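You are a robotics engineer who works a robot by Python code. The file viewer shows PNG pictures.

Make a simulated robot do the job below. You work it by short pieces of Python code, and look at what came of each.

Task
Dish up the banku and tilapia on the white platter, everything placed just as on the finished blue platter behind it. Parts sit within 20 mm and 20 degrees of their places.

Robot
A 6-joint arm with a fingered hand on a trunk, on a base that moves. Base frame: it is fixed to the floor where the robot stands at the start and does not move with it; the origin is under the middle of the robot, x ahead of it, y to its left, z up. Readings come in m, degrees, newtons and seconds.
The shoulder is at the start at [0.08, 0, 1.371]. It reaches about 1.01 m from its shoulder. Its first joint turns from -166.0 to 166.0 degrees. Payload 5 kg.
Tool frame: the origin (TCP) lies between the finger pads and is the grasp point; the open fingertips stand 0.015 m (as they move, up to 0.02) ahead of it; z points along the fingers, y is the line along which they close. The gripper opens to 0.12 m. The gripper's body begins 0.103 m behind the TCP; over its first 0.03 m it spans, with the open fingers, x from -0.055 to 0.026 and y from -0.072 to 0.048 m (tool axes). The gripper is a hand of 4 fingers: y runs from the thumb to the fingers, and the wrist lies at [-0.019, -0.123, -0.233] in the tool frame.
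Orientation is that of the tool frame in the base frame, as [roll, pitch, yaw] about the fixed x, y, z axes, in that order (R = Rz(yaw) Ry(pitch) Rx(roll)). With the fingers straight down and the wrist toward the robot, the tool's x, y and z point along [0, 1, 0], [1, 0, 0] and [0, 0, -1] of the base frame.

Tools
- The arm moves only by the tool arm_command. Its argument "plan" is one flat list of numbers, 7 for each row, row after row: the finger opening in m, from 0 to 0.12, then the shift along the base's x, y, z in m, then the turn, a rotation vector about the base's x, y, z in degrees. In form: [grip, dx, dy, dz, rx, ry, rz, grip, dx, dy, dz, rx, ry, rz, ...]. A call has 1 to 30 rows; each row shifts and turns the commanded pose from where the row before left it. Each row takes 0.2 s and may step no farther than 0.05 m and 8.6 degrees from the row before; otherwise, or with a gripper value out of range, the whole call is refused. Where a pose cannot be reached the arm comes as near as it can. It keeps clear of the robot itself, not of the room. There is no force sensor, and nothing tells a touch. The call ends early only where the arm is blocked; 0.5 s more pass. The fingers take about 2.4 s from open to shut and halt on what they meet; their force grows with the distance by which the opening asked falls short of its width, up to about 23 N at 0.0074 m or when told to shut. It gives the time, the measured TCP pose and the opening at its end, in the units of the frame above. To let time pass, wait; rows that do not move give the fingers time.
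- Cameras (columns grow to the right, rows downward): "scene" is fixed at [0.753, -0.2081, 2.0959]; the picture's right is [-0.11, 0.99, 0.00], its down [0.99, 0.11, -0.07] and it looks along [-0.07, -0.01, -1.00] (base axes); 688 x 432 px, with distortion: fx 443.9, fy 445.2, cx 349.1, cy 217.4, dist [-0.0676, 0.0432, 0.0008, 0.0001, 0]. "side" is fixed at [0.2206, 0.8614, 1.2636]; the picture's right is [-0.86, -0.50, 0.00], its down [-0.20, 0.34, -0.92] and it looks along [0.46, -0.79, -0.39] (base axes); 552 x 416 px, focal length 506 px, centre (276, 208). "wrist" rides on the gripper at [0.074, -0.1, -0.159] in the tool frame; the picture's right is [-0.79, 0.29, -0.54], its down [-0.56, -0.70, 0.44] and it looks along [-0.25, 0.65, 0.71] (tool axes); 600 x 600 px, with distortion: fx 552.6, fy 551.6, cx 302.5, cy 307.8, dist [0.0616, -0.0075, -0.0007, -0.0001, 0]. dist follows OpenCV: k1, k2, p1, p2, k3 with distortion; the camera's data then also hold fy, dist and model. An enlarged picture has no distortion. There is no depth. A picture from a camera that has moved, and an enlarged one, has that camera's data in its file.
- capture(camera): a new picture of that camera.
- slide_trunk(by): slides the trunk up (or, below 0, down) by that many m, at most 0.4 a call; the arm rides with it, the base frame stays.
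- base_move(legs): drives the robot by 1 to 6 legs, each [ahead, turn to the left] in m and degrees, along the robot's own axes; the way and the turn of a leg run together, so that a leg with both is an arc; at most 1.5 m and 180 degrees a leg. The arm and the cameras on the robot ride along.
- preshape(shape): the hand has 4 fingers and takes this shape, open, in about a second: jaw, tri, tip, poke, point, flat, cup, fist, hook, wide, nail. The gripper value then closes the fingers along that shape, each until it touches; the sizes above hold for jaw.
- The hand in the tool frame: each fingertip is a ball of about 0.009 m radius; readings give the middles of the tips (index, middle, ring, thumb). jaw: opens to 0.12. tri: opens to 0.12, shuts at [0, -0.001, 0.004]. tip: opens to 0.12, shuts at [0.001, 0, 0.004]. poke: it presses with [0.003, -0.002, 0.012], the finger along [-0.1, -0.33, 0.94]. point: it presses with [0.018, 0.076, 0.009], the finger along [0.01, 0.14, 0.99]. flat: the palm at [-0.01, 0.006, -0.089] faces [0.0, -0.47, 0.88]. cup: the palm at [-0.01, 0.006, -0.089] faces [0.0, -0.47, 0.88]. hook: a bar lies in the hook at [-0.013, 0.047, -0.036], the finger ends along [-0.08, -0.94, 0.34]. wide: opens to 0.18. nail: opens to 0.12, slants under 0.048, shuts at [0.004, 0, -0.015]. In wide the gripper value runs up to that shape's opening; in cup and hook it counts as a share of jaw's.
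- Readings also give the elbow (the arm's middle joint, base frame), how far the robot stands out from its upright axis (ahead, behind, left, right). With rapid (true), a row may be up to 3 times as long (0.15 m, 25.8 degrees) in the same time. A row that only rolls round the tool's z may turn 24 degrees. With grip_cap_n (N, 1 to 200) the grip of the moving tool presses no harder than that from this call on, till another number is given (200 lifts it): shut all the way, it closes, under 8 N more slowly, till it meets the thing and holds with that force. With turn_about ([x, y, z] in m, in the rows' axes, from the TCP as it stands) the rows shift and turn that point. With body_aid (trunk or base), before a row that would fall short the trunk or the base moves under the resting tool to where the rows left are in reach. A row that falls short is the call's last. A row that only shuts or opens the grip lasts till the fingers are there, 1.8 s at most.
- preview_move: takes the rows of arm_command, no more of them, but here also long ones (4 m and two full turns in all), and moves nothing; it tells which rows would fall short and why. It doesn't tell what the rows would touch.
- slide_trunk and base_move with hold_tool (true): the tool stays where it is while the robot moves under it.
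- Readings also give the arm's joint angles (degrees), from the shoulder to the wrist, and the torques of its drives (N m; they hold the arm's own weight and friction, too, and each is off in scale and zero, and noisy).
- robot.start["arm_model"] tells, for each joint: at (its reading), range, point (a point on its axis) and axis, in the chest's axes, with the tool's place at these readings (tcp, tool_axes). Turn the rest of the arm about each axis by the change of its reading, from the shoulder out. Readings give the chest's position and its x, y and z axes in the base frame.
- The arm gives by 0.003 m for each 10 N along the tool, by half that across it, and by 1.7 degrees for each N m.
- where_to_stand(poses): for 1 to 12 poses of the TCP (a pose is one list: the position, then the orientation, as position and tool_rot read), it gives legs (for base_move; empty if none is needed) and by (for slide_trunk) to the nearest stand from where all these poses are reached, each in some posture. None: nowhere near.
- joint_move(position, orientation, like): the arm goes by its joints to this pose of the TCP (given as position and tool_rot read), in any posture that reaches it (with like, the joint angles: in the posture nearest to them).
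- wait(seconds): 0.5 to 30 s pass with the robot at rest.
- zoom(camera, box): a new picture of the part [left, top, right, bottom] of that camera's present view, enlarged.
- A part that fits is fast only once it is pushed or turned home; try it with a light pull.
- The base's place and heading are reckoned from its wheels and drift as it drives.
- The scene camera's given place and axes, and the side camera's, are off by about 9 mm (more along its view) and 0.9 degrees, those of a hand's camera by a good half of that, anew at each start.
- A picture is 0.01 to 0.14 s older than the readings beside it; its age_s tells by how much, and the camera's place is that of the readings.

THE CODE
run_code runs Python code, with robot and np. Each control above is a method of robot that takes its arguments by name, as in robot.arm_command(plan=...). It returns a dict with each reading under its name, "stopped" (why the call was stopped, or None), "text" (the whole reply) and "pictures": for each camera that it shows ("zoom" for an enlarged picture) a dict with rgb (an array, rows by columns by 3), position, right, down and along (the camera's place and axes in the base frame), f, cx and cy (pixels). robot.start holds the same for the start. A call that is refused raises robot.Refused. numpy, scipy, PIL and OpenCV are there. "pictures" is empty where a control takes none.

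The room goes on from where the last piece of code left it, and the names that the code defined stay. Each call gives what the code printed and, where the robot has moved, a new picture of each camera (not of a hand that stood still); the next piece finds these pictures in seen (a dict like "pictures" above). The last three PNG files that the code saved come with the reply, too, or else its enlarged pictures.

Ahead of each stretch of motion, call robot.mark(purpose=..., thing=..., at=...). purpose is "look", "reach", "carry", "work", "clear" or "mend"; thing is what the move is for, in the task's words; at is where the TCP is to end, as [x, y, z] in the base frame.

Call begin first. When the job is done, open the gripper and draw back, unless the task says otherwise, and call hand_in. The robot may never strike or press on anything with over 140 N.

Request:
begin()

```text
The code runs in /workdir/runs/start0.
t: 0.0
position: [0.3989, -0.5942, 1.0486]
tool_rot: [-179.9, 0.1, 90.1]
width: 0.1199
shape: jaw
fingertips: [[0.0077, 0.0687, 0.005], [-0.0146, 0.0688, 0.0046], [-0.0367, 0.0687, 0.0003], [-0.0004, -0.0682, 0.0015]]
joint angles: [72.3, 49.4, 0.0, 72.5, 36.5, -105.5, -57.0]
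joint torques: [0.63, 28.85, 1.24, 10.61, 1.07, 1.0, -0.18]
elbow: [0.1829, -0.3167, 1.1361]
trunk travel left (down, up): [-0.65, 0.19]
robot x, y, heading: [-0.0003, 0.0014, -0.1]
stands out: [0.49, 0.296, 0.338, 0.667]
chest position: [0.0, -0.0006, 1.3712]
chest axes: [[1.0, 0.0, -0.0001], [0.0, 1.0, 0.0002], [0.0001, -0.0002, 1.0]]
at 0 s; pictures: scene, wrist, side
```

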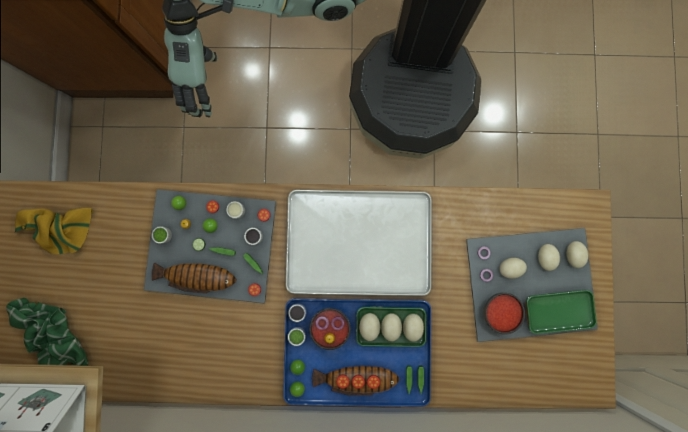

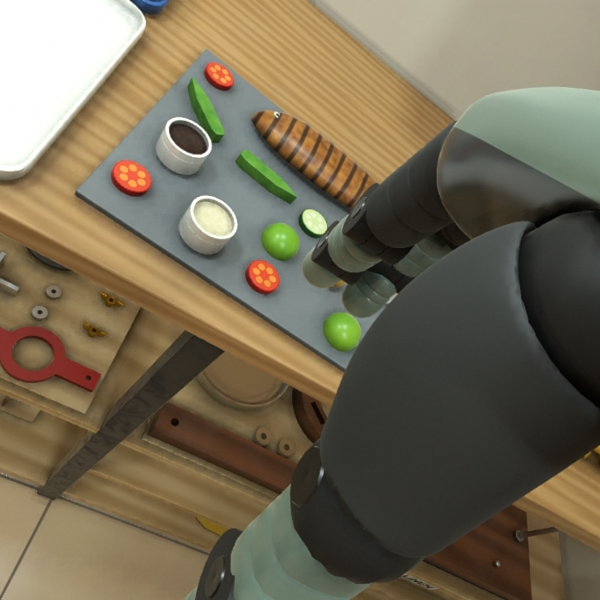

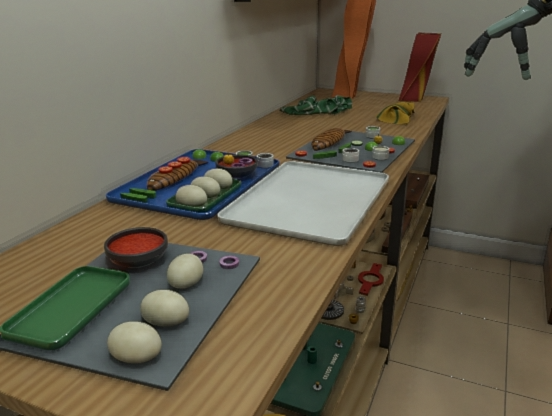

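```python
from PIL import Image
import pickle, os
print(os.getcwd())
print({k:(v if k!='pictures' else list(v.keys())) for k,v in robot.start.items() if k!='text'})
for k,v in robot.start['pictures'].items():
    print(k,{a:(b if a!='rgb' else b.shape) for a,b in v.items()})
Z={}
def zoom(cam,box,name):
    r=robot.zoom(camera=cam,box=box)
    p=r['pictures']['zoom']; Z[name]=p
    Image.fromarray(p['rgb']).save(name+'.png')
    print(name,{a:(b if a!='rgb' else b.shape) for a,b in p.items()})
    return p
zoom('scene',[275,290,440,415],'blue')
zoom('scene',[135,180,290,310],'left')
zoom('scene',[460,220,610,350],'right')
```

```text
/workdir/runs/start0
{'stopped': None, 't': 0.0, 'position': [0.3989, -0.5942, 1.0486], 'tool_rot': [-179.9, 0.1, 90.1], 'width': 0.1199, 'shape': 'jaw', 'fingertips': [[0.0077, 0.0687, 0.005], [-0.0146, 0.0688, 0.0046], [-0.0367, 0.0687, 0.0003], [-0.0004, -0.0682, 0.0015]], 'joint angles': [72.3, 49.4, 0.0, 72.5, 36.5, -105.5, -57.0], 'joint torques': [0.63, 28.85, 1.24, 10.61, 1.07, 1.0, -0.18], 'elbow': [0.1829, -0.3167, 1.1361], 'trunk travel left (down, up)': [-0.65, 0.19], 'robot x, y, heading': [-0.0003, 0.0014, -0.1], 'stands out': [0.49, 0.296, 0.338, 0.667], 'chest position': [0.0, -0.0006, 1.3712], 'chest axes': [[1.0, 0.0, -0.0001], [0.0, 1.0, 0.0002], [0.0001, -0.0002, 1.0]], 'pictures': ['scene', 'wrist', 'side'], 'arm_model': {'at': [72.29, 49.38, 0.0, 72.52, 36.48, -105.46, -57.05], 'range': [[-164.0, 164.0], [-66.0, 124.0], [0.0, 0.0], [2.0, 147.0], [-164.0, 164.0], [-115.0, 115.0], [-172.0, 172.0]], 'point': [[0.0799, 0.0003, 0.1051], [0.0799, 0.0003, 0.0001], [0.1081, -0.088, -0.0794], [0.1816, -0.3181, -0.2355], [0.2159, -0.4256, -0.2109], [0.2755, -0.6125, -0.0887], [0.3177, -0.6125, -0.1446]], 'axis': [[0.0001, -0.0002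, -1.0], [-0.9526, -0.3041, 0.0], [0.0, 0.0, 0.0], [-0.9526, -0.3041, 0.0], [0.2582, -0.8086, 0.5286], [-0.6704, -0.5439, -0.5047], [0.6017, -0.0004, -0.7988]], 'slides': [False, False, False, False, False, False, False], 'tcp': [0.3984, -0.5931, -0.3217], 'tool_axes': [[0.0002, 1.0, -0.0003], [1.0, -0.0002, -0.0002], [-0.0002, -0.0003, -1.0]]}}
scene {'position': array([ 0.753 , -0.2081,  2.0959]), 'right': array([-0.1053,  0.9944,  0.    ]), 'down': array([ 0.9922,  0.1051, -0.0675]), 'along': array([-0.0671, -0.0071, -0.9977]), 'f': 443.9, 'cx': 349.1, 'cy': 217.4, 'fy': 445.2, 'dist': array([-0.0676,  0.0432,  0.0008,  0.0001,  0.    ]), 'model': 'radial', 'age_s': 0.052, 'rgb': (432, 688, 3)}
wrist {'position': array([ 0.299 , -0.5206,  1.2066]), 'right': array([ 0.2892, -0.7895,  0.5412]), 'down': array([-0.7009, -0.5597, -0.4422]), 'along': array([ 0.6521, -0.2516, -0.7152]), 'f': 552.6, 'cx': 302.5, 'cy': 307.8, 'fy': 551.6, 'dist': array([ 0.0616, -0.0075, -0.0007, -0.0001,  0.    ]), 'model': 'radial', 'age_s': 0.052, 'rgb': (600, 600, 3)}
side {'position': array([0.2206, 0.8614, 1.2636]), 'right': array([-0.8639, -0.5037,  0.    ]), 'down': array([-0.1983,  0.3402, -0.9192]), 'along': array([ 0.463 , -0.7941, -0.3938]), 'f': 505.7, 'cx': 276.0, 'cy': 208.0, 'age_s': 0.037, 'rgb': (416, 552, 3)}
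blue {'position': array([ 0.753 , -0.2081,  2.0959]), 'right': array([-0.1053,  0.9944,  0.    ]), 'down': array([ 0.9922,  0.1051, -0.0675]), 'along': array([-0.0671, -0.0071, -0.9977]), 'f': 1512.6, 'cx': 314.8, 'cy': -247.0, 'age_s': 0.052, 'rgb': (433, 688, 3)}
left {'position': array([ 0.753 , -0.2081,  2.0959]), 'right': array([-0.1053,  0.9944,  0.    ]), 'down': array([ 0.9922,  0.1051, -0.0675]), 'along': array([-0.0671, -0.0071, -0.9977]), 'f': 1461.0, 'cx': 799.2, 'cy': 124.8, 'age_s': 0.052, 'rgb': (433, 688, 3)}
right {'position': array([ 0.753 , -0.2081,  2.0959]), 'right': array([-0.1053,  0.9944,  0.    ]), 'down': array([ 0.9922,  0.1051, -0.0675]), 'along': array([-0.0671, -0.0071, -0.9977]), 'f': 1451.9, 'cx': -274.1, 'cy': -8.2, 'age_s': 0.052, 'rgb': (433, 688, 3)}
at 0 s; pictures: blue.png, left.png, right.png
```

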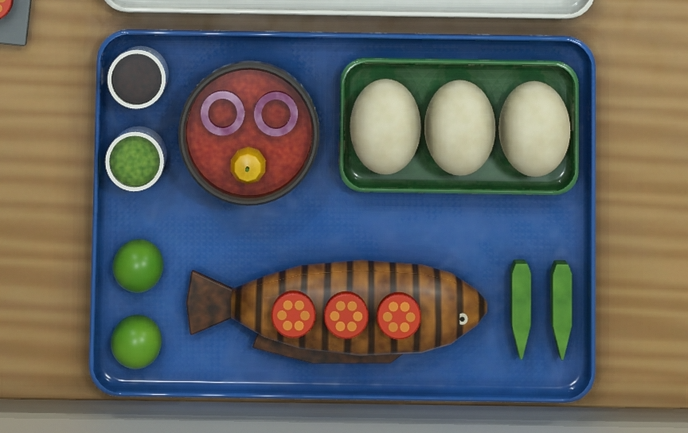

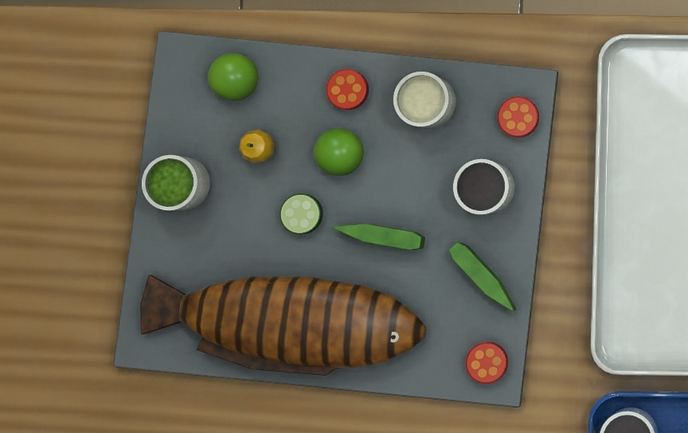

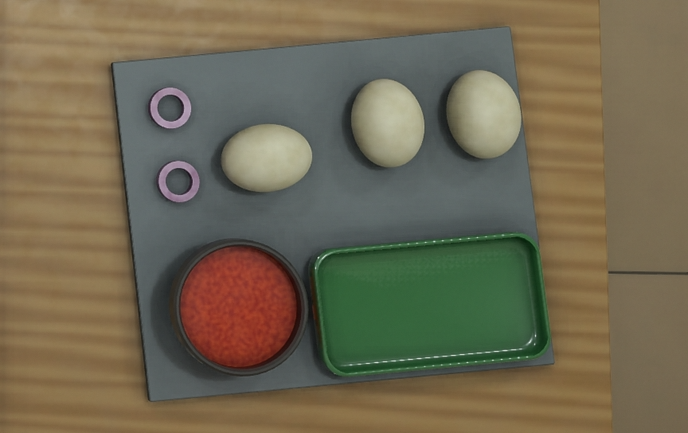

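```python
zoom('side',[95,135,295,235],'sblue')
zoom('side',[275,110,425,185],'sleft')
zoom('side',[0,215,270,400],'sright')
```

```text
sblue {'position': array([0.2206, 0.8614, 1.2636]), 'right': array([-0.8639, -0.5037,  0.    ]), 'down': array([-0.1983,  0.3402, -0.9192]), 'along': array([ 0.463 , -0.7941, -0.3938]), 'f': 1395.6, 'cx': 499.6, 'cy': 271.5, 'age_s': 0.037, 'rgb': (416, 552, 3)}
sleft {'position': array([0.2206, 0.8614, 1.2636]), 'right': array([-0.8639, -0.5037,  0.    ]), 'down': array([-0.1983,  0.3402, -0.9192]), 'along': array([ 0.463 , -0.7941, -0.3938]), 'f': 1860.8, 'cx': 3.7, 'cy': 430.6, 'age_s': 0.037, 'rgb': (416, 552, 3)}
sright {'position': array([0.2206, 0.8614, 1.2636]), 'right': array([-0.8639, -0.5037,  0.    ]), 'down': array([-0.1983,  0.3402, -0.9192]), 'along': array([ 0.463 , -0.7941, -0.3938]), 'f': 1033.8, 'cx': 564.3, 'cy': 4.6, 'age_s': 0.037, 'rgb': (416, 552, 3)}
at 0 s; pictures: sblue.png, sleft.png, sright.png
```

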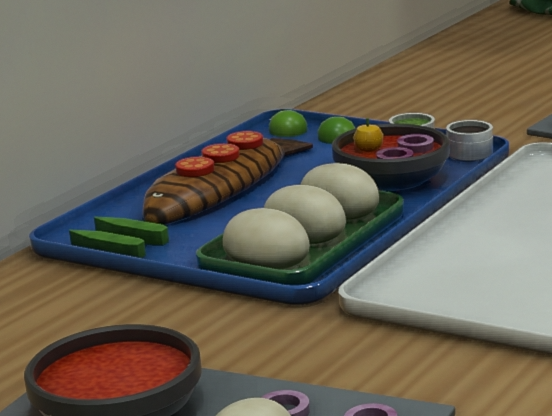

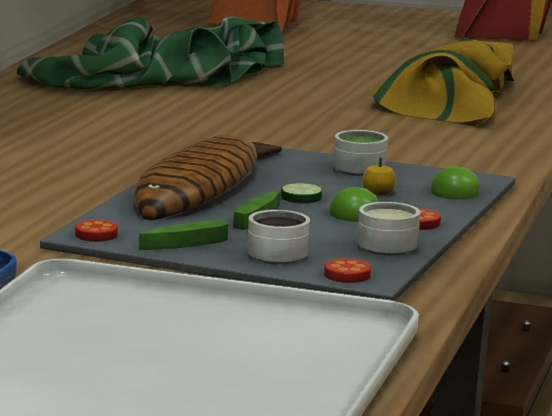

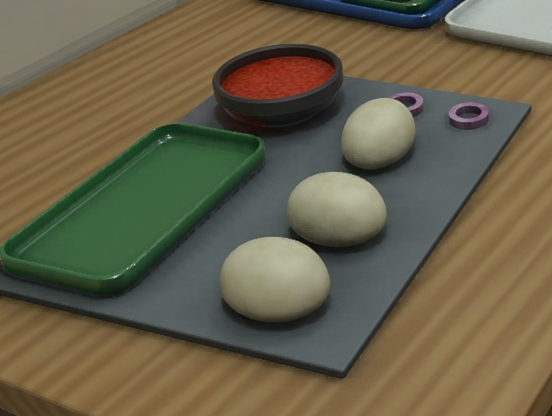

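```python
zoom('scene',[275,180,440,305],'white')
zoom('wrist',[60,30,400,370],'wleft')
zoom('side',[200,145,400,255],'swhite')
```

```text
white {'position': array([ 0.753 , -0.2081,  2.0959]), 'right': array([-0.1053,  0.9944,  0.    ]), 'down': array([ 0.9922,  0.1051, -0.0675]), 'along': array([-0.0671, -0.0071, -0.9977]), 'f': 1536.6, 'cx': 314.6, 'cy': 129.5, 'age_s': 0.052, 'rgb': (433, 688, 3)}
wleft {'position': array([ 0.299 , -0.5206,  1.2066]), 'right': array([ 0.2892, -0.7895,  0.5412]), 'down': array([-0.7009, -0.5597, -0.4422]), 'along': array([ 0.6521, -0.2516, -0.7152]), 'f': 984.3, 'cx': 426.7, 'cy': 488.3, 'age_s': 0.052, 'rgb': (600, 600, 3)}
swhite {'position': array([0.2206, 0.8614, 1.2636]), 'right': array([-0.8639, -0.5037,  0.    ]), 'down': array([-0.1983,  0.3402, -0.9192]), 'along': array([ 0.463 , -0.7941, -0.3938]), 'f': 1395.6, 'cx': 209.8, 'cy': 230.1, 'age_s': 0.037, 'rgb': (416, 552, 3)}
at 0 s; pictures: white.png, wleft.png, swhite.png
```

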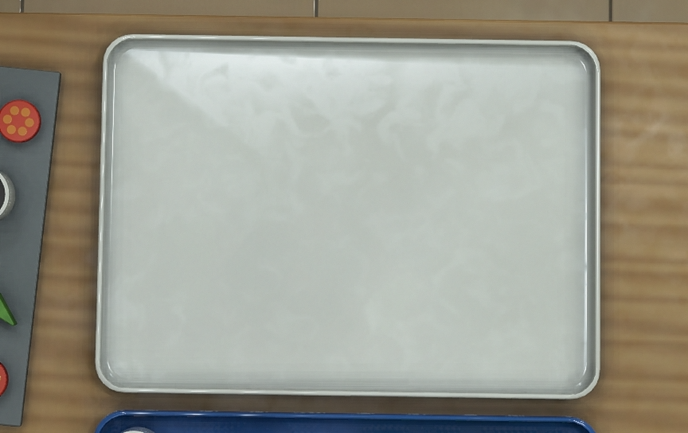

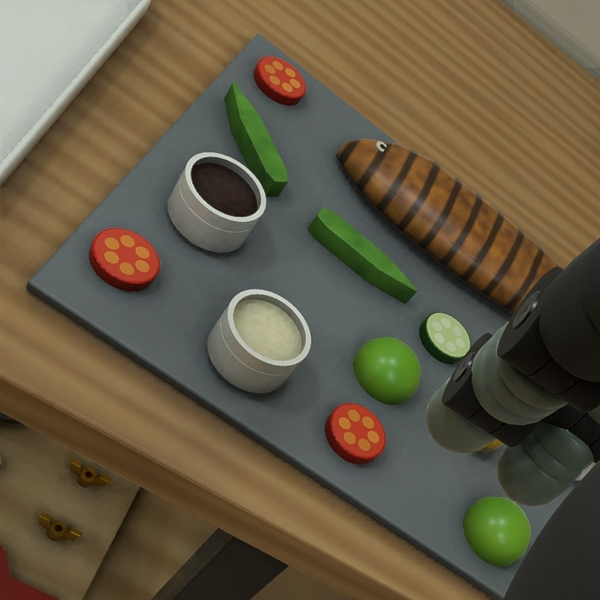

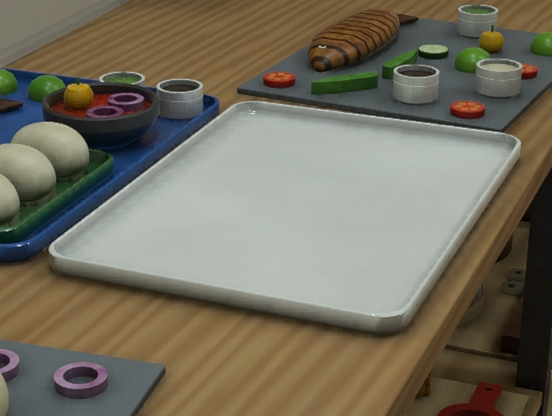

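```python
import cv2
from scipy.spatial.transform import Rotation as Rot
S0=robot.start['pictures']
def ray(p,u,v):
    if 'dist' in p and p['dist'] is not None:
        K=np.array([[p['f'],0,p['cx']],[0,p.get('fy',p['f']),p['cy']],[0,0,1]])
        x,y=cv2.undistortPoints(np.array([[[u,v]]],float),K,np.array(p['dist']))[0,0]
    else:
        x=(u-p['cx'])/p['f']; y=(v-p['cy'])/p.get('fy',p['f'])
    d=x*np.array(p['right'])+y*np.array(p['down'])+np.array(p['along'])
    return np.array(p['position']),d/np.linalg.norm(d)
def onz(p,u,v,z):
    o,d=ray(p,u,v); return o+d*(z-o[2])/d[2]
def tri(obs):
    A=np.zeros((3,3));b=np.zeros(3);R=[ray(*o) for o in obs]
    for o,d in R:
        M=np.eye(3)-np.outer(d,d);A+=M;b+=M@o
    X=np.linalg.solve(A,b)
    return X,[round(float(np.linalg.norm(np.cross(X-o,d))),4) for o,d in R]
def proj(p,X):
    X=np.atleast_2d(X)-p['position']
    c=np.stack([X@p['right'],X@p['down'],X@p['along']],1)
    x=c[:,0]/c[:,2];y=c[:,1]/c[:,2]
    if 'dist' in p:
        k1,k2,p1,p2,k3=p['dist'];r2=x*x+y*y;s=1+k1*r2+k2*r2*r2
        x,y=x*s+2*p1*x*y+p2*(r2+2*x*x),y*s+p1*(r2+2*y*y)+2*p2*x*y
    return np.stack([p['cx']+p['f']*x,p['cy']+p.get('fy',p['f'])*y],1)
np.set_printoptions(precision=4,suppress=True,linewidth=160)
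L,SL,WL=Z['left'],Z['sleft'],Z['wleft']
pts={'tomA':((518,116),(347,265),(125,255)),'tomB':((487,362),(96,227),(280,77)),'tomC':((347,88),(424,215),(356,431)),
'cuc':((300,214),(301,189),(446,335)),'dark':((481,186),(279,218),(225,185)),'mayo':((421,98),(389,211),(269,326)),
'corner1':((557,71),(394,295),(27,286)),'corner2':((520,406),(41,242),(258,34))}
for k,(a,b,c) in pts.items():
    print(k,*tri([(L,*a),(SL,*b),(WL,*c)]),'| sc-wr',*tri([(L,*a),(WL,*c)]),'| sc-side',*tri([(L,*a),(SL,*b)]))
R_,SR=Z['right'],Z['sright']
for k,(a,b) in {'c1':((112,62),(531,104)),'c2':((510,27),(345,372)),'on1':((170,107),(468,111)),'bowl':((238,306),(278,73))}.items():
    print(k,*tri([(R_,*a),(SR,*b)]))
zoom('scene',[280,295,360,355],'b1')
zoom('scene',[350,295,440,355],'b2')
zoom('scene',[280,350,440,410],'b3')
```

```text
tomA [ 0.6817 -0.4612  0.8097] [0.0049, 0.0046, 0.0082] | sc-wr [ 0.6827 -0.4613  0.8013] [0.0055, 0.0055] | sc-side [ 0.685  -0.4643  0.8127] [0.0001, 0.0001]
tomB [ 0.9001 -0.4605  0.8072] [0.0064, 0.0045, 0.0089] | sc-wr [ 0.9005 -0.4609  0.8018] [0.0071, 0.0071] | sc-side [ 0.9032 -0.4656  0.8095] [0.0018, 0.0018]
tomC [ 0.6728 -0.614   0.8115] [0.0048, 0.0045, 0.0081] | sc-wr [ 0.6753 -0.6159  0.8008] [0.0048, 0.0048] | sc-side [ 0.6755 -0.6168  0.815 ] [0.001, 0.001]
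cuc [ 0.79   -0.6397  0.8101] [0.0052, 0.0063, 0.0095] | sc-wr [ 0.7907 -0.6417  0.8012] [0.0061, 0.0061] | sc-side [ 0.7926 -0.6426  0.8148] [0.0021, 0.0021]
dark [ 0.7474 -0.4801  0.8328] [0.0052, 0.0044, 0.0082] | sc-wr [ 0.7481 -0.4805  0.8262] [0.006, 0.006] | sc-side [ 0.7504 -0.484   0.8356] [0.0007, 0.0007]
mayo [ 0.6777 -0.5417  0.8332] [0.0043, 0.0047, 0.0077] | sc-wr [ 0.6781 -0.5426  0.8258] [0.0051, 0.0051] | sc-side [ 0.6804 -0.5446  0.8364] [0.0008, 0.0008]
corner1 [ 0.6354 -0.4347  0.8006] [0.0059, 0.0047, 0.0085] | sc-wr [ 0.6377 -0.4341  0.7886] [0.0053, 0.0053] | sc-side [ 0.639  -0.4372  0.804 ] [0.0022, 0.0022]
corner2 [ 0.9358 -0.4293  0.7979] [0.0062, 0.0034, 0.0081] | sc-wr [ 0.9365 -0.4295  0.7935] [0.0068, 0.0068] | sc-side [ 0.9389 -0.4345  0.7992] [0.0013, 0.0013]
c1 [0.6877 0.1318 0.7905] [0.0044, 0.0044]
c2 [0.6145 0.4861 0.7818] [0.009, 0.009]
on1 [0.7229 0.1846 0.7985] [0.0042, 0.0042]
bowl [0.8899 0.2505 0.8239] [0.0024, 0.0024]
b1 {'position': array([ 0.753 , -0.2081,  2.0959]), 'right': array([-0.1053,  0.9944,  0.    ]), 'down': array([ 0.9922,  0.1051, -0.0675]), 'along': array([-0.0671, -0.0071, -0.9977]), 'f': 3169.9, 'cx': 553.4, 'cy': -553.6, 'age_s': 0.052, 'rgb': (433, 688, 3)}
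b2 {'position': array([ 0.753 , -0.2081,  2.0959]), 'right': array([-0.1053,  0.9944,  0.    ]), 'down': array([ 0.9922,  0.1051, -0.0675]), 'along': array([-0.0671, -0.0071, -0.9977]), 'f': 3165.6, 'cx': 14.0, 'cy': -552.8, 'age_s': 0.052, 'rgb': (433, 688, 3)}
b3 {'position': array([ 0.753 , -0.2081,  2.0959]), 'right': array([-0.1053,  0.9944,  0.    ]), 'down': array([ 0.9922,  0.1051, -0.0675]), 'along': array([-0.0671, -0.0071, -0.9977]), 'f': 1885.4, 'cx': 297.0, 'cy': -478.6, 'age_s': 0.052, 'rgb': (433, 688, 3)}
at 0 s; pictures: b1.png, b2.png, b3.png
```

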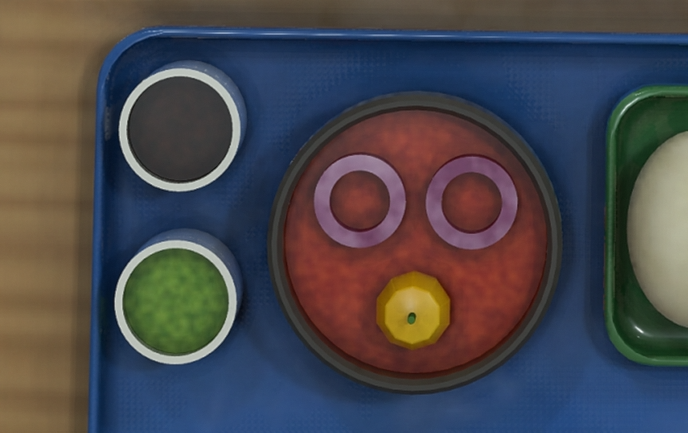

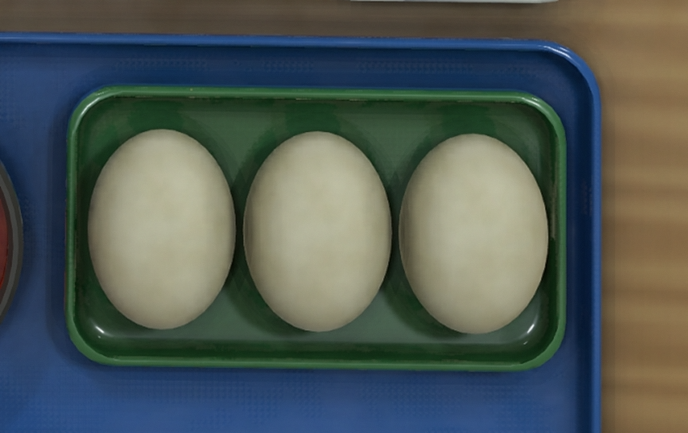

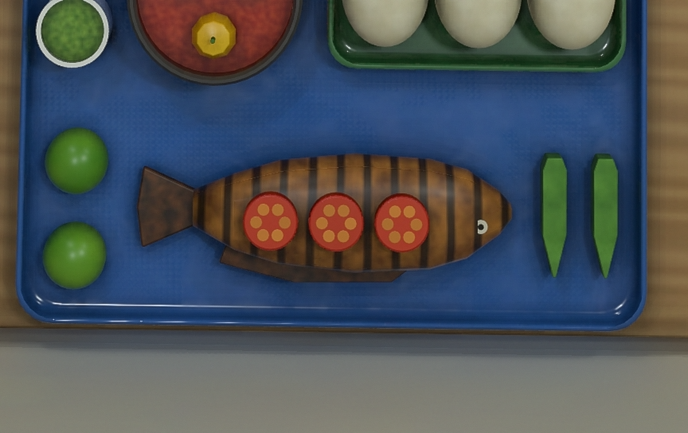

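```python
def Rm(rpy): return Rot.from_euler('xyz',rpy,degrees=True).as_matrix()
st=robot.start
tips0=np.array(st['position'])+np.array(st['fingertips'])@Rm(st['tool_rot']).T
print(tips0); 
for c in S0: print(c,proj(S0[c],tips0))
from PIL import ImageDraw
def over(p,X,name,r=None,col=(255,0,255),scale=1):
    im=Image.fromarray(p['rgb']).convert('RGB')
    if scale!=1: im=im.resize((int(im.width*scale),int(im.height*scale)),Image.BICUBIC)
    d=ImageDraw.Draw(im)
    X=np.atleast_2d(X)
    for x,(u,v) in zip(X,proj(p,X)):
        u*=scale;v*=scale
        rr=1.2 if r is None else scale*r*p['f']/((x-p['position'])@p['along'])
        d.ellipse([u-rr,v-rr,u+rr,v+rr],outline=col)
    im.save(name+'.png')
p=zoom('scene',[150,60,240,130],'h1');over(p,tips0,'h1',0.009)
p=zoom('side',[455,20,547,90],'h2');over(p,tips0,'h2',0.009)
over(S0['wrist'],tips0,'h3',0.009)
```

```text
[[ 0.4676 -0.5864  1.0435]
 [ 0.4677 -0.6087  1.0439]
 [ 0.4677 -0.6308  1.0482]
 [ 0.3307 -0.5947  1.0472]]
scene [[207.2167 113.8817]
 [198.2022 113.0243]
 [188.7256 111.6182]
 [210.9718  59.0257]]
wrist [[330.7007 286.9303]
 [369.9003 314.4415]
 [413.0077 337.4791]
 [234.1863 637.1101]]
side [[469.1434  81.0191]
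 [470.7656  79.6894]
 [472.6237  76.9559]
 [525.7545  83.4588]]
h1 {'position': array([ 0.753 , -0.2081,  2.0959]), 'right': array([-0.1053,  0.9944,  0.    ]), 'down': array([ 0.9922,  0.1051, -0.0675]), 'along': array([-0.0671, -0.0071, -0.9977]), 'f': 2663.5, 'cx': 1282.3, 'cy': 959.9, 'age_s': 0.052, 'rgb': (433, 688, 3)}
h2 {'position': array([0.2206, 0.8614, 1.2636]), 'right': array([-0.8639, -0.5037,  0.    ]), 'down': array([-0.1983,  0.3402, -0.9192]), 'along': array([ 0.463 , -0.7941, -0.3938]), 'f': 3005.1, 'cx': -1061.1, 'cy': 1117.3, 'age_s': 0.037, 'rgb': (416, 552, 3)}
at 0 s; pictures: h1.png, h2.png, h3.png
```

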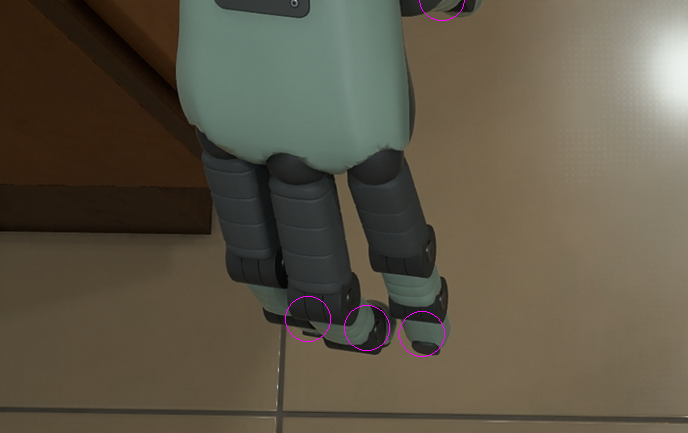

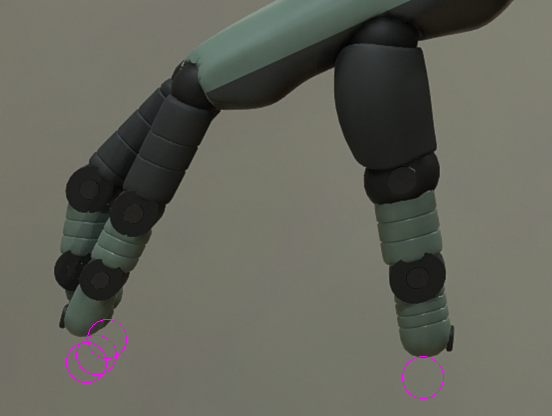

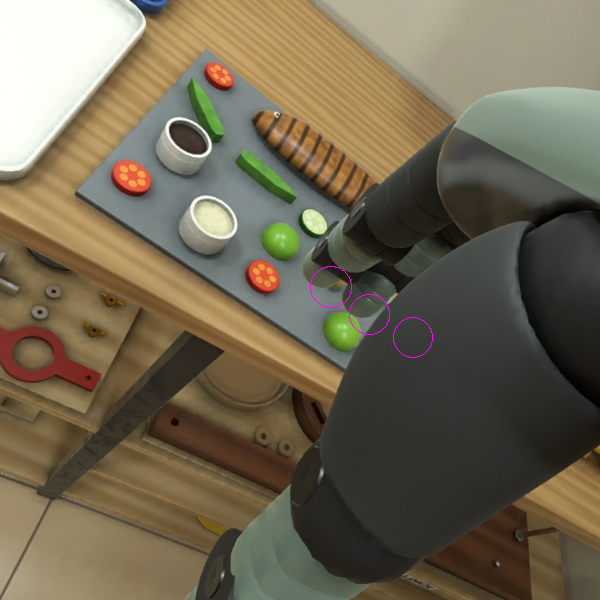

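```python
from scipy.optimize import least_squares
# observation: (cam, picture, point name or fixed xyz, u, v, sigma in m, epoch)
OBS=[]
def ob(cam,pic,name,uv,sig=0.0008,ep=0): OBS.append((cam,pic,name,uv[0],uv[1],sig,ep))
for k,(a,b,c) in pts.items():
    ob('scene',L,k,a);ob('side',SL,k,b);ob('wrist',WL,k,c)
for k,(a,b) in {'c1':((112,62),(531,104)),'c2':((510,27),(345,371)),'on1':((170,107),(468,111)),'bowl':((238,306),(278,73))}.items():
    ob('scene',R_,k,a);ob('side',SR,k,b)
ob('scene',L,'corner3',(159,32));ob('side',SL,'corner3',(515,178))
ob('scene',L,'green',(168,182));ob('side',SL,'green',(361,137))
SB=Z['sblue']
for k,(pic,a,b) in {'Bdark':('b1',(179,129),(469,127)),'Bon1':('b1',(359,201),(415,138)),'Bon2':('b1',(471,202),(395,152)),
  'Bt1':('b3',(270,222),(245,136)),'Bt2':('b3',(336,223),(221,149)),'Bt3':('b3',(402,224),(195,162))}.items():
    ob('scene',Z[pic],k,a);ob('side',SB,k,b)
ob('side',Z['h2'],tips0[0],(87,316),0.0015);ob('side',Z['h2'],tips0[3],(423,335),0.0015)
ob('wrist',S0['wrist'],tips0[0],(324,269),0.0015);ob('wrist',S0['wrist'],tips0[1],(365,295),0.0015)
ob('scene',Z['h1'],tips0[0],(428,330),0.003)
LEVEL=[['corner1','corner2','corner3','c1','c2'],['tomA','tomB','tomC'],['dark','mayo','green'],['Bon1','Bon2']]
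def corr(cam,pic,par,ep=0):
    i={'scene':0,'side':6,'wrist':12}[cam]
    A=np.stack([pic['right'],pic['down'],pic['along']],1)
    q=dict(pic); q['position']=pic['position']+A@par[i:i+3]
    A2=A@Rot.from_rotvec(par[i+3:i+6]).as_matrix()
    if ep==0 and len(par)>18:   # start frame -> frame after driving
        Q=Rot.from_rotvec([0,0,par[20]]).as_matrix()
        q['position']=Q@(q['position']-PIV)+PIV+np.array([par[18],par[19],0]);A2=Q@A2
    q['right'],q['down'],q['along']=A2.T
    return q
PIV=np.array([0.25,-0.15,0])
def solve(drift=1e-5,verbose=True):
    global PAR,P
    names=sorted({o[2] for o in OBS if isinstance(o[2],str)})
    X0=[]
    for n in names:
        oo=[(o[1],o[3],o[4]) for o in OBS if isinstance(o[2],str) and o[2]==n]
        X0.append(tri(oo)[0] if len(oo)>1 else onz(*oo[0],0.8))
    rays=[]
    for cam,pic,n,u,v,s,ep in OBS:
        o,d=ray(pic,u,v);A=np.stack([pic['right'],pic['down'],pic['along']],1);c=A.T@d
        rays.append(c[:2]/c[2])
    sg=np.array([.005,.005,.009,.009,.009,.009]*2+[.003,.003,.005,.005,.005,.005]+[drift,drift,drift*1.5])
    def res(x):
        par=x[:21];X=dict(zip(names,x[21:].reshape(-1,3)));r=[];cache={}
        for (cam,pic,n,u,v,s,ep),xy in zip(OBS,rays):
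            key=(id(pic),ep if cam=='wrist' else 0)
            if key not in cache: cache[key]=corr(cam,pic,par,key[1])
            q=cache[key]
            if isinstance(n,str): Y=X[n]
            else:
                Y=n
                if ep==0: Y=Rot.from_rotvec([0,0,par[20]]).apply(Y-PIV)+PIV+np.array([par[18],par[19],0])
            Y=Y-q['position'];z=Y@q['along']
            r+= [(Y@q['right']-xy[0]*z)/s,(Y@q['down']-xy[1]*z)/s]
        for g in LEVEL:
            zs=np.array([X[n][2] for n in g if n in X]);r+=list((zs-zs.mean())/0.0005)
        return np.concatenate([r,par/sg])
    s=least_squares(res,np.concatenate([np.zeros(21),np.ravel(X0)]),x_scale=0.01,loss='soft_l1',f_scale=2)
    PAR=s.x[:21];P=dict(zip(names,s.x[21:].reshape(-1,3)))
    C=np.linalg.inv(s.jac.T@s.jac);sd=np.sqrt(np.diag(C))
    if verbose:
        print('par',PAR[:6],PAR[6:12],PAR[12:18],PAR[18:],'cost',s.cost)
        for i,n in enumerate(names): print(n,P[n],sd[21+3*i:24+3*i])
        for o,r in zip(OBS,s.fun[:2*len(OBS)].reshape(-1,2)):
            if np.abs(r).max()>1.5: print('res',o[0],o[2],r*o[5])
solve()
```

```text
par [ 0.0008  0.0024  0.0024  0.006   0.0016 -0.0157] [-0.0017  0.0001  0.0039 -0.0091  0.0011  0.0117] [0.0028 0.0066 0.0061 0.0004 0.0024 0.0003] [ 0. -0.  0.] cost 27.522712622119727
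Bdark [ 0.9499 -0.3298  0.8151] [0.0029 0.0024 0.0024]
Bon1 [ 0.9681 -0.2551  0.8217] [0.003  0.0026 0.0023]
Bon2 [ 0.963  -0.211   0.8216] [0.003  0.0026 0.0023]
Bt1 [ 1.1224 -0.1769  0.8229] [0.0037 0.003  0.0027]
Bt2 [ 1.1177 -0.1339  0.8228] [0.0037 0.0031 0.0027]
Bt3 [ 1.1131 -0.0907  0.8233] [0.0037 0.0033 0.0026]
bowl [0.8792 0.2577 0.8231] [0.0033 0.0041 0.0023]
c1 [0.6804 0.1378 0.7855] [0.0026 0.0034 0.0021]
c2 [0.6041 0.4909 0.7855] [0.0035 0.0048 0.0021]
corner1 [ 0.6358 -0.4379  0.7856] [0.0017 0.0019 0.0021]
corner2 [ 0.9367 -0.4308  0.7855] [0.0029 0.0023 0.0022]
corner3 [ 0.6454 -0.7978  0.7856] [0.002  0.0025 0.0021]
cuc [ 0.7921 -0.6447  0.7944] [0.0023 0.0021 0.0022]
dark [ 0.7486 -0.4835  0.8184] [0.002  0.0019 0.0019]
green [ 0.7782 -0.7548  0.818 ] [0.0024 0.0024 0.002 ]
mayo [ 0.6789 -0.5462  0.818 ] [0.0018 0.0018 0.0019]
on1 [0.7147 0.1909 0.7949] [0.0028 0.0037 0.0022]
tomA [ 0.6826 -0.4646  0.7948] [0.0018 0.0018 0.002 ]
tomB [ 0.9011 -0.4625  0.7946] [0.0027 0.0022 0.0021]
tomC [ 0.6747 -0.6198  0.7948] [0.0019 0.0019 0.002 ]
res scene tomC [-0.0001 -0.0012]
res side tomC [-0.0019 -0.0001]
res scene corner1 [-0.0004 -0.0015]
res side corner1 [-0.0004  0.0013]
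res side c2 [-0.0013 -0.0003]
res side [ 0.3307 -0.5947  1.0472] [-0.0004 -0.0027]
at 0 s; pictures: none, as the robot has not moved
```

```python
zoom('side',[90,215,182,285],'s_bowl')
zoom('side',[0,255,140,360],'s_tray')
zoom('side',[105,155,215,225],'s_b2')
```

```text
s_bowl {'position': array([0.2206, 0.8614, 1.2636]), 'right': array([-0.8639, -0.5037,  0.    ]), 'down': array([-0.1983,  0.3402, -0.9192]), 'along': array([ 0.463 , -0.7941, -0.3938]), 'f': 3005.1, 'cx': 1108.0, 'cy': -41.6, 'age_s': 0.037, 'rgb': (416, 552, 3)}
s_tray {'position': array([0.2206, 0.8614, 1.2636]), 'right': array([-0.8639, -0.5037,  0.    ]), 'down': array([-0.1983,  0.3402, -0.9192]), 'along': array([ 0.463 , -0.7941, -0.3938]), 'f': 1993.7, 'cx': 1088.2, 'cy': -184.3, 'age_s': 0.037, 'rgb': (416, 552, 3)}
s_b2 {'position': array([0.2206, 0.8614, 1.2636]), 'right': array([-0.8639, -0.5037,  0.    ]), 'down': array([-0.1983,  0.3402, -0.9192]), 'along': array([ 0.463 , -0.7941, -0.3938]), 'f': 2537.5, 'cx': 858.1, 'cy': 298.3, 'age_s': 0.037, 'rgb': (416, 552, 3)}
at 0 s; pictures: s_bowl.png, s_tray.png, s_b2.png
```

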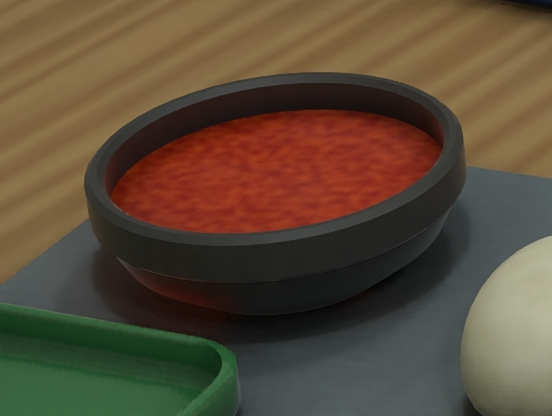

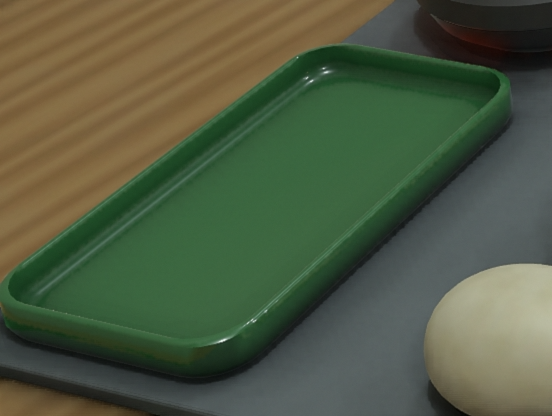

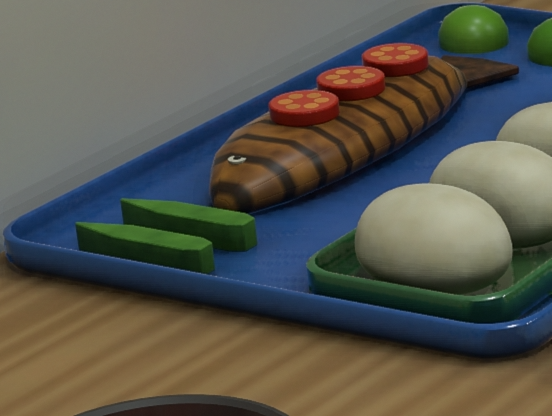

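```python
zoom('side',[190,130,282,199],'s_b3')
zoom('side',[330,115,422,184],'s_l2')
zoom('side',[280,115,372,184],'s_l3')
```

```text
s_b3 {'position': array([0.2206, 0.8614, 1.2636]), 'right': array([-0.8639, -0.5037,  0.    ]), 'down': array([-0.1983,  0.3402, -0.9192]), 'along': array([ 0.463 , -0.7941, -0.3938]), 'f': 3033.9, 'cx': 516.0, 'cy': 469.0, 'age_s': 0.037, 'rgb': (416, 552, 3)}
s_l2 {'position': array([0.2206, 0.8614, 1.2636]), 'right': array([-0.8639, -0.5037,  0.    ]), 'down': array([-0.1983,  0.3402, -0.9192]), 'along': array([ 0.463 , -0.7941, -0.3938]), 'f': 3033.9, 'cx': -324.0, 'cy': 559.0, 'age_s': 0.037, 'rgb': (416, 552, 3)}
s_l3 {'position': array([0.2206, 0.8614, 1.2636]), 'right': array([-0.8639, -0.5037,  0.    ]), 'down': array([-0.1983,  0.3402, -0.9192]), 'along': array([ 0.463 , -0.7941, -0.3938]), 'f': 3033.9, 'cx': -24.0, 'cy': 559.0, 'age_s': 0.037, 'rgb': (416, 552, 3)}
at 0 s; pictures: s_b3.png, s_l2.png, s_l3.png
```

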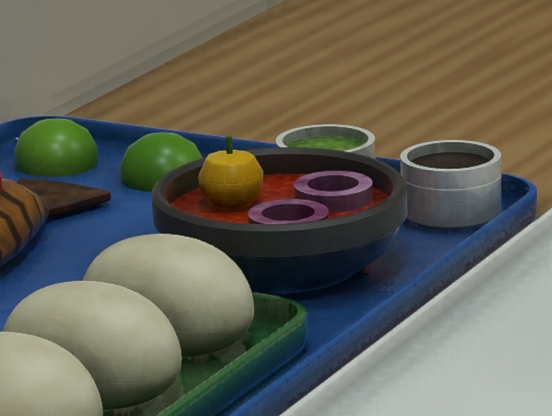

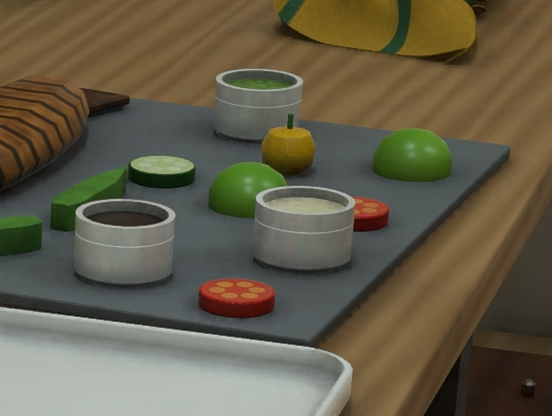

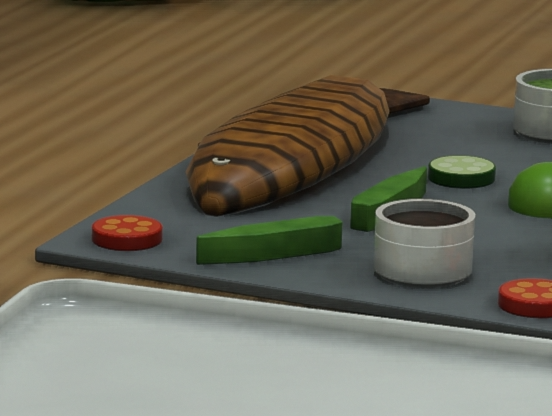

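```python
def C(cam,pic,ep=0): return corr(cam,Z[pic] if isinstance(pic,str) else pic,PAR,ep)
def sc(pic,u,v,z): return onz(C('scene',pic),u,v,z)
def t2(pa,a,pb,b): return tri([(C('scene',pa),*a),(C('side',pb),*b)])
print('pepper stem',t2('left',(250,145),'s_l2',(290,114)))
print('okra2 tip top',t2('left',(514,310),'s_l3',(197,237)))
print('okra1 tip top',t2('left',(335,228),'s_l3',(425,168)))
print('eye',t2('left',(394,337),'s_l3',(221,159)))
print('Beye',t2('b3',(482,227),'s_b2',(237,157)))
print('Bokra tips',t2('b3',(555,279),'s_b2',(122,199)),t2('b3',(605,279),'s_b2',(77,222)))
print('banku centres',t2('right',(267,158),'sright',(378,134)),t2('right',(388,123),'sright',(336,209)),t2('right',(484,114),'sright',(275,279)))
print('B banku',t2('b2',(473,233),'s_b2',(433,243)))
print('tray corners',t2('right',(320,255),'s_tray',(503,76)),t2('right',(535,241),'s_tray',(216,346)),t2('right',(546,349),'s_tray',(4,293)),t2('right',(329,370),'s_tray',(316,48)))
print('white corners',t2('white',(110,43),'swhite',(517,139)),t2('white',(592,49),'swhite',(392,316)),t2('white',(591,391),'swhite',(51,251)),t2('white',(104,384),'swhite',(241,103)))
def geom():
    G={}
    zr=P['corner1'][2]+0.010
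    def rect(pic,top,bot,lef,rig,z):
        T,B,Lf,Rg=[np.array([sc(pic,*q,z)[:2] for q in e]) for e in (top,bot,lef,rig)]
        d=(T[1]-T[0])+(B[1]-B[0]);d/=np.linalg.norm(d);n=np.array([d[1],-d[0]])
        a0,a1,b0,b1=(T@n).mean(),(B@n).mean(),(Lf@d).mean(),(Rg@d).mean()
        return n*(a0+a1)/2+d*(b0+b1)/2,np.degrees(np.arctan2(n[1],n[0])),a1-a0,b1-b0
    G['white']=rect('white',[(140,34),(560,40)],[(140,393),(560,399)],[(102,80),(96,350)],[(601,80),(600,350)],zr)
    G['blue']=rect('blue',[(135,30),(560,36)],[(135,396),(560,402)],[(96,80),(89,350)],[(596,80),(595,350)],zr)
    G['tray']=rect('right',[(335,249),(515,233)],[(345,377),(530,360)],[(310,275),(317,355)],[(542,255),(551,335)],zr+.005)
    G['Btray']=rect('b2',[(120,86),(510,90)],[(120,366),(510,372)],[(68,140),(66,320)],[(566,140),(566,320)],zr+.003)
    return G
G=geom()
for k,v in G.items(): print(k,v)
def dist(pic,a,b,z): return np.linalg.norm(sc(pic,*a,z)-sc(pic,*b,z))
print('bowl d',dist('b1',(268,243),(562,243),.82),'cup',dist('b1',(119,129),(240,129),.815),'onion',dist('b1',(314,201),(405,201),.82),dist('b1',(330,201),(390,201),.82),'pepper',dist('b1',(376,310),(450,310),.825))
print('banku',dist('b2',(244,231),(392,231),.812),dist('b2',(318,131),(318,332),.812))
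print('lime',dist('b3',(45,160),(108,160),.785),'tom',dist('b3',(309,223),(363,223),.82),'okra',dist('b3',(543,200),(567,200),.8),dist('b3',(555,155),(555,279),.8))
print('fish',dist('b3',(350,154),(350,273),.8),dist('b3',(139,206),(512,213),.79))
```

```text
pepper stem (array([ 0.7371, -0.6885,  0.8195]), [0.0, 0.0])
okra2 tip top (array([ 0.8525, -0.4439,  0.8016]), [0.0001, 0.0001])
okra1 tip top (array([ 0.8   , -0.6105,  0.801 ]), [0.0004, 0.0004])
eye (array([ 0.8873, -0.5425,  0.8115]), [0.0001, 0.0001])
Beye (array([ 1.1125, -0.0365,  0.8088]), [0.0006, 0.0006])
Bokra tips (array([1.1427, 0.0168, 0.7987]), [0.0012, 0.0012]) (array([1.139 , 0.0503, 0.7987]), [0.0008, 0.0008])
banku centres (array([0.7488, 0.2767, 0.8058]), [0.0001, 0.0001]) (array([0.7052, 0.3798, 0.8065]), [0.0002, 0.0002]) (array([0.6868, 0.4634, 0.8063]), [0.0005, 0.0005])
B banku (array([0.9514, 0.0052, 0.808 ]), [0.0, 0.0])
tray corners (array([0.8287, 0.332 , 0.8058]), [0.0014, 0.0014]) (array([0.791 , 0.5171, 0.8032]), [0.0026, 0.0026]) (array([0.8844, 0.5352, 0.8036]), [0.001, 0.001]) (array([0.9274, 0.3508, 0.8017]), [0.0015, 0.0015])
white corners (array([ 0.6073, -0.397 ,  0.7936]), [0.0001, 0.0001]) (array([0.5637, 0.0111, 0.7951]), [0.0007, 0.0007]) (array([0.849 , 0.0404, 0.7964]), [0.0008, 0.0008]) (array([ 0.8941, -0.3637,  0.7949]), [0.0011, 0.0011])
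white (array([ 0.728 , -0.1769]), np.float64(6.119044616515648), np.float64(0.3023454089228905), np.float64(0.4229628901077515))
blue (array([ 1.0433, -0.1436]), np.float64(6.10580685387687), np.float64(0.30197920107338017), np.float64(0.4231976677910275))
tray (array([0.8593, 0.4333]), np.float64(11.988963750361359), np.float64(0.11094258184850969), np.float64(0.20662932585861687))
Btray (array([ 0.9585, -0.056 ]), np.float64(6.185201685605843), np.float64(0.11149979093843443), np.float64(0.20106727282937842))
bowl d 0.11623720378706875 cup 0.048133292850814906 onion 0.03600935298567762 0.023742450222981343 pepper 0.029097549031086845
banku 0.059020699161268765 0.07892007089593035
lime 0.042742065105874694 tom 0.035596156159456 okra 0.0160928174927105 0.08109421273184249
fish 0.07781963902762327 0.25183283485101626
at 0 s; pictures: none, as the robot has not moved
```

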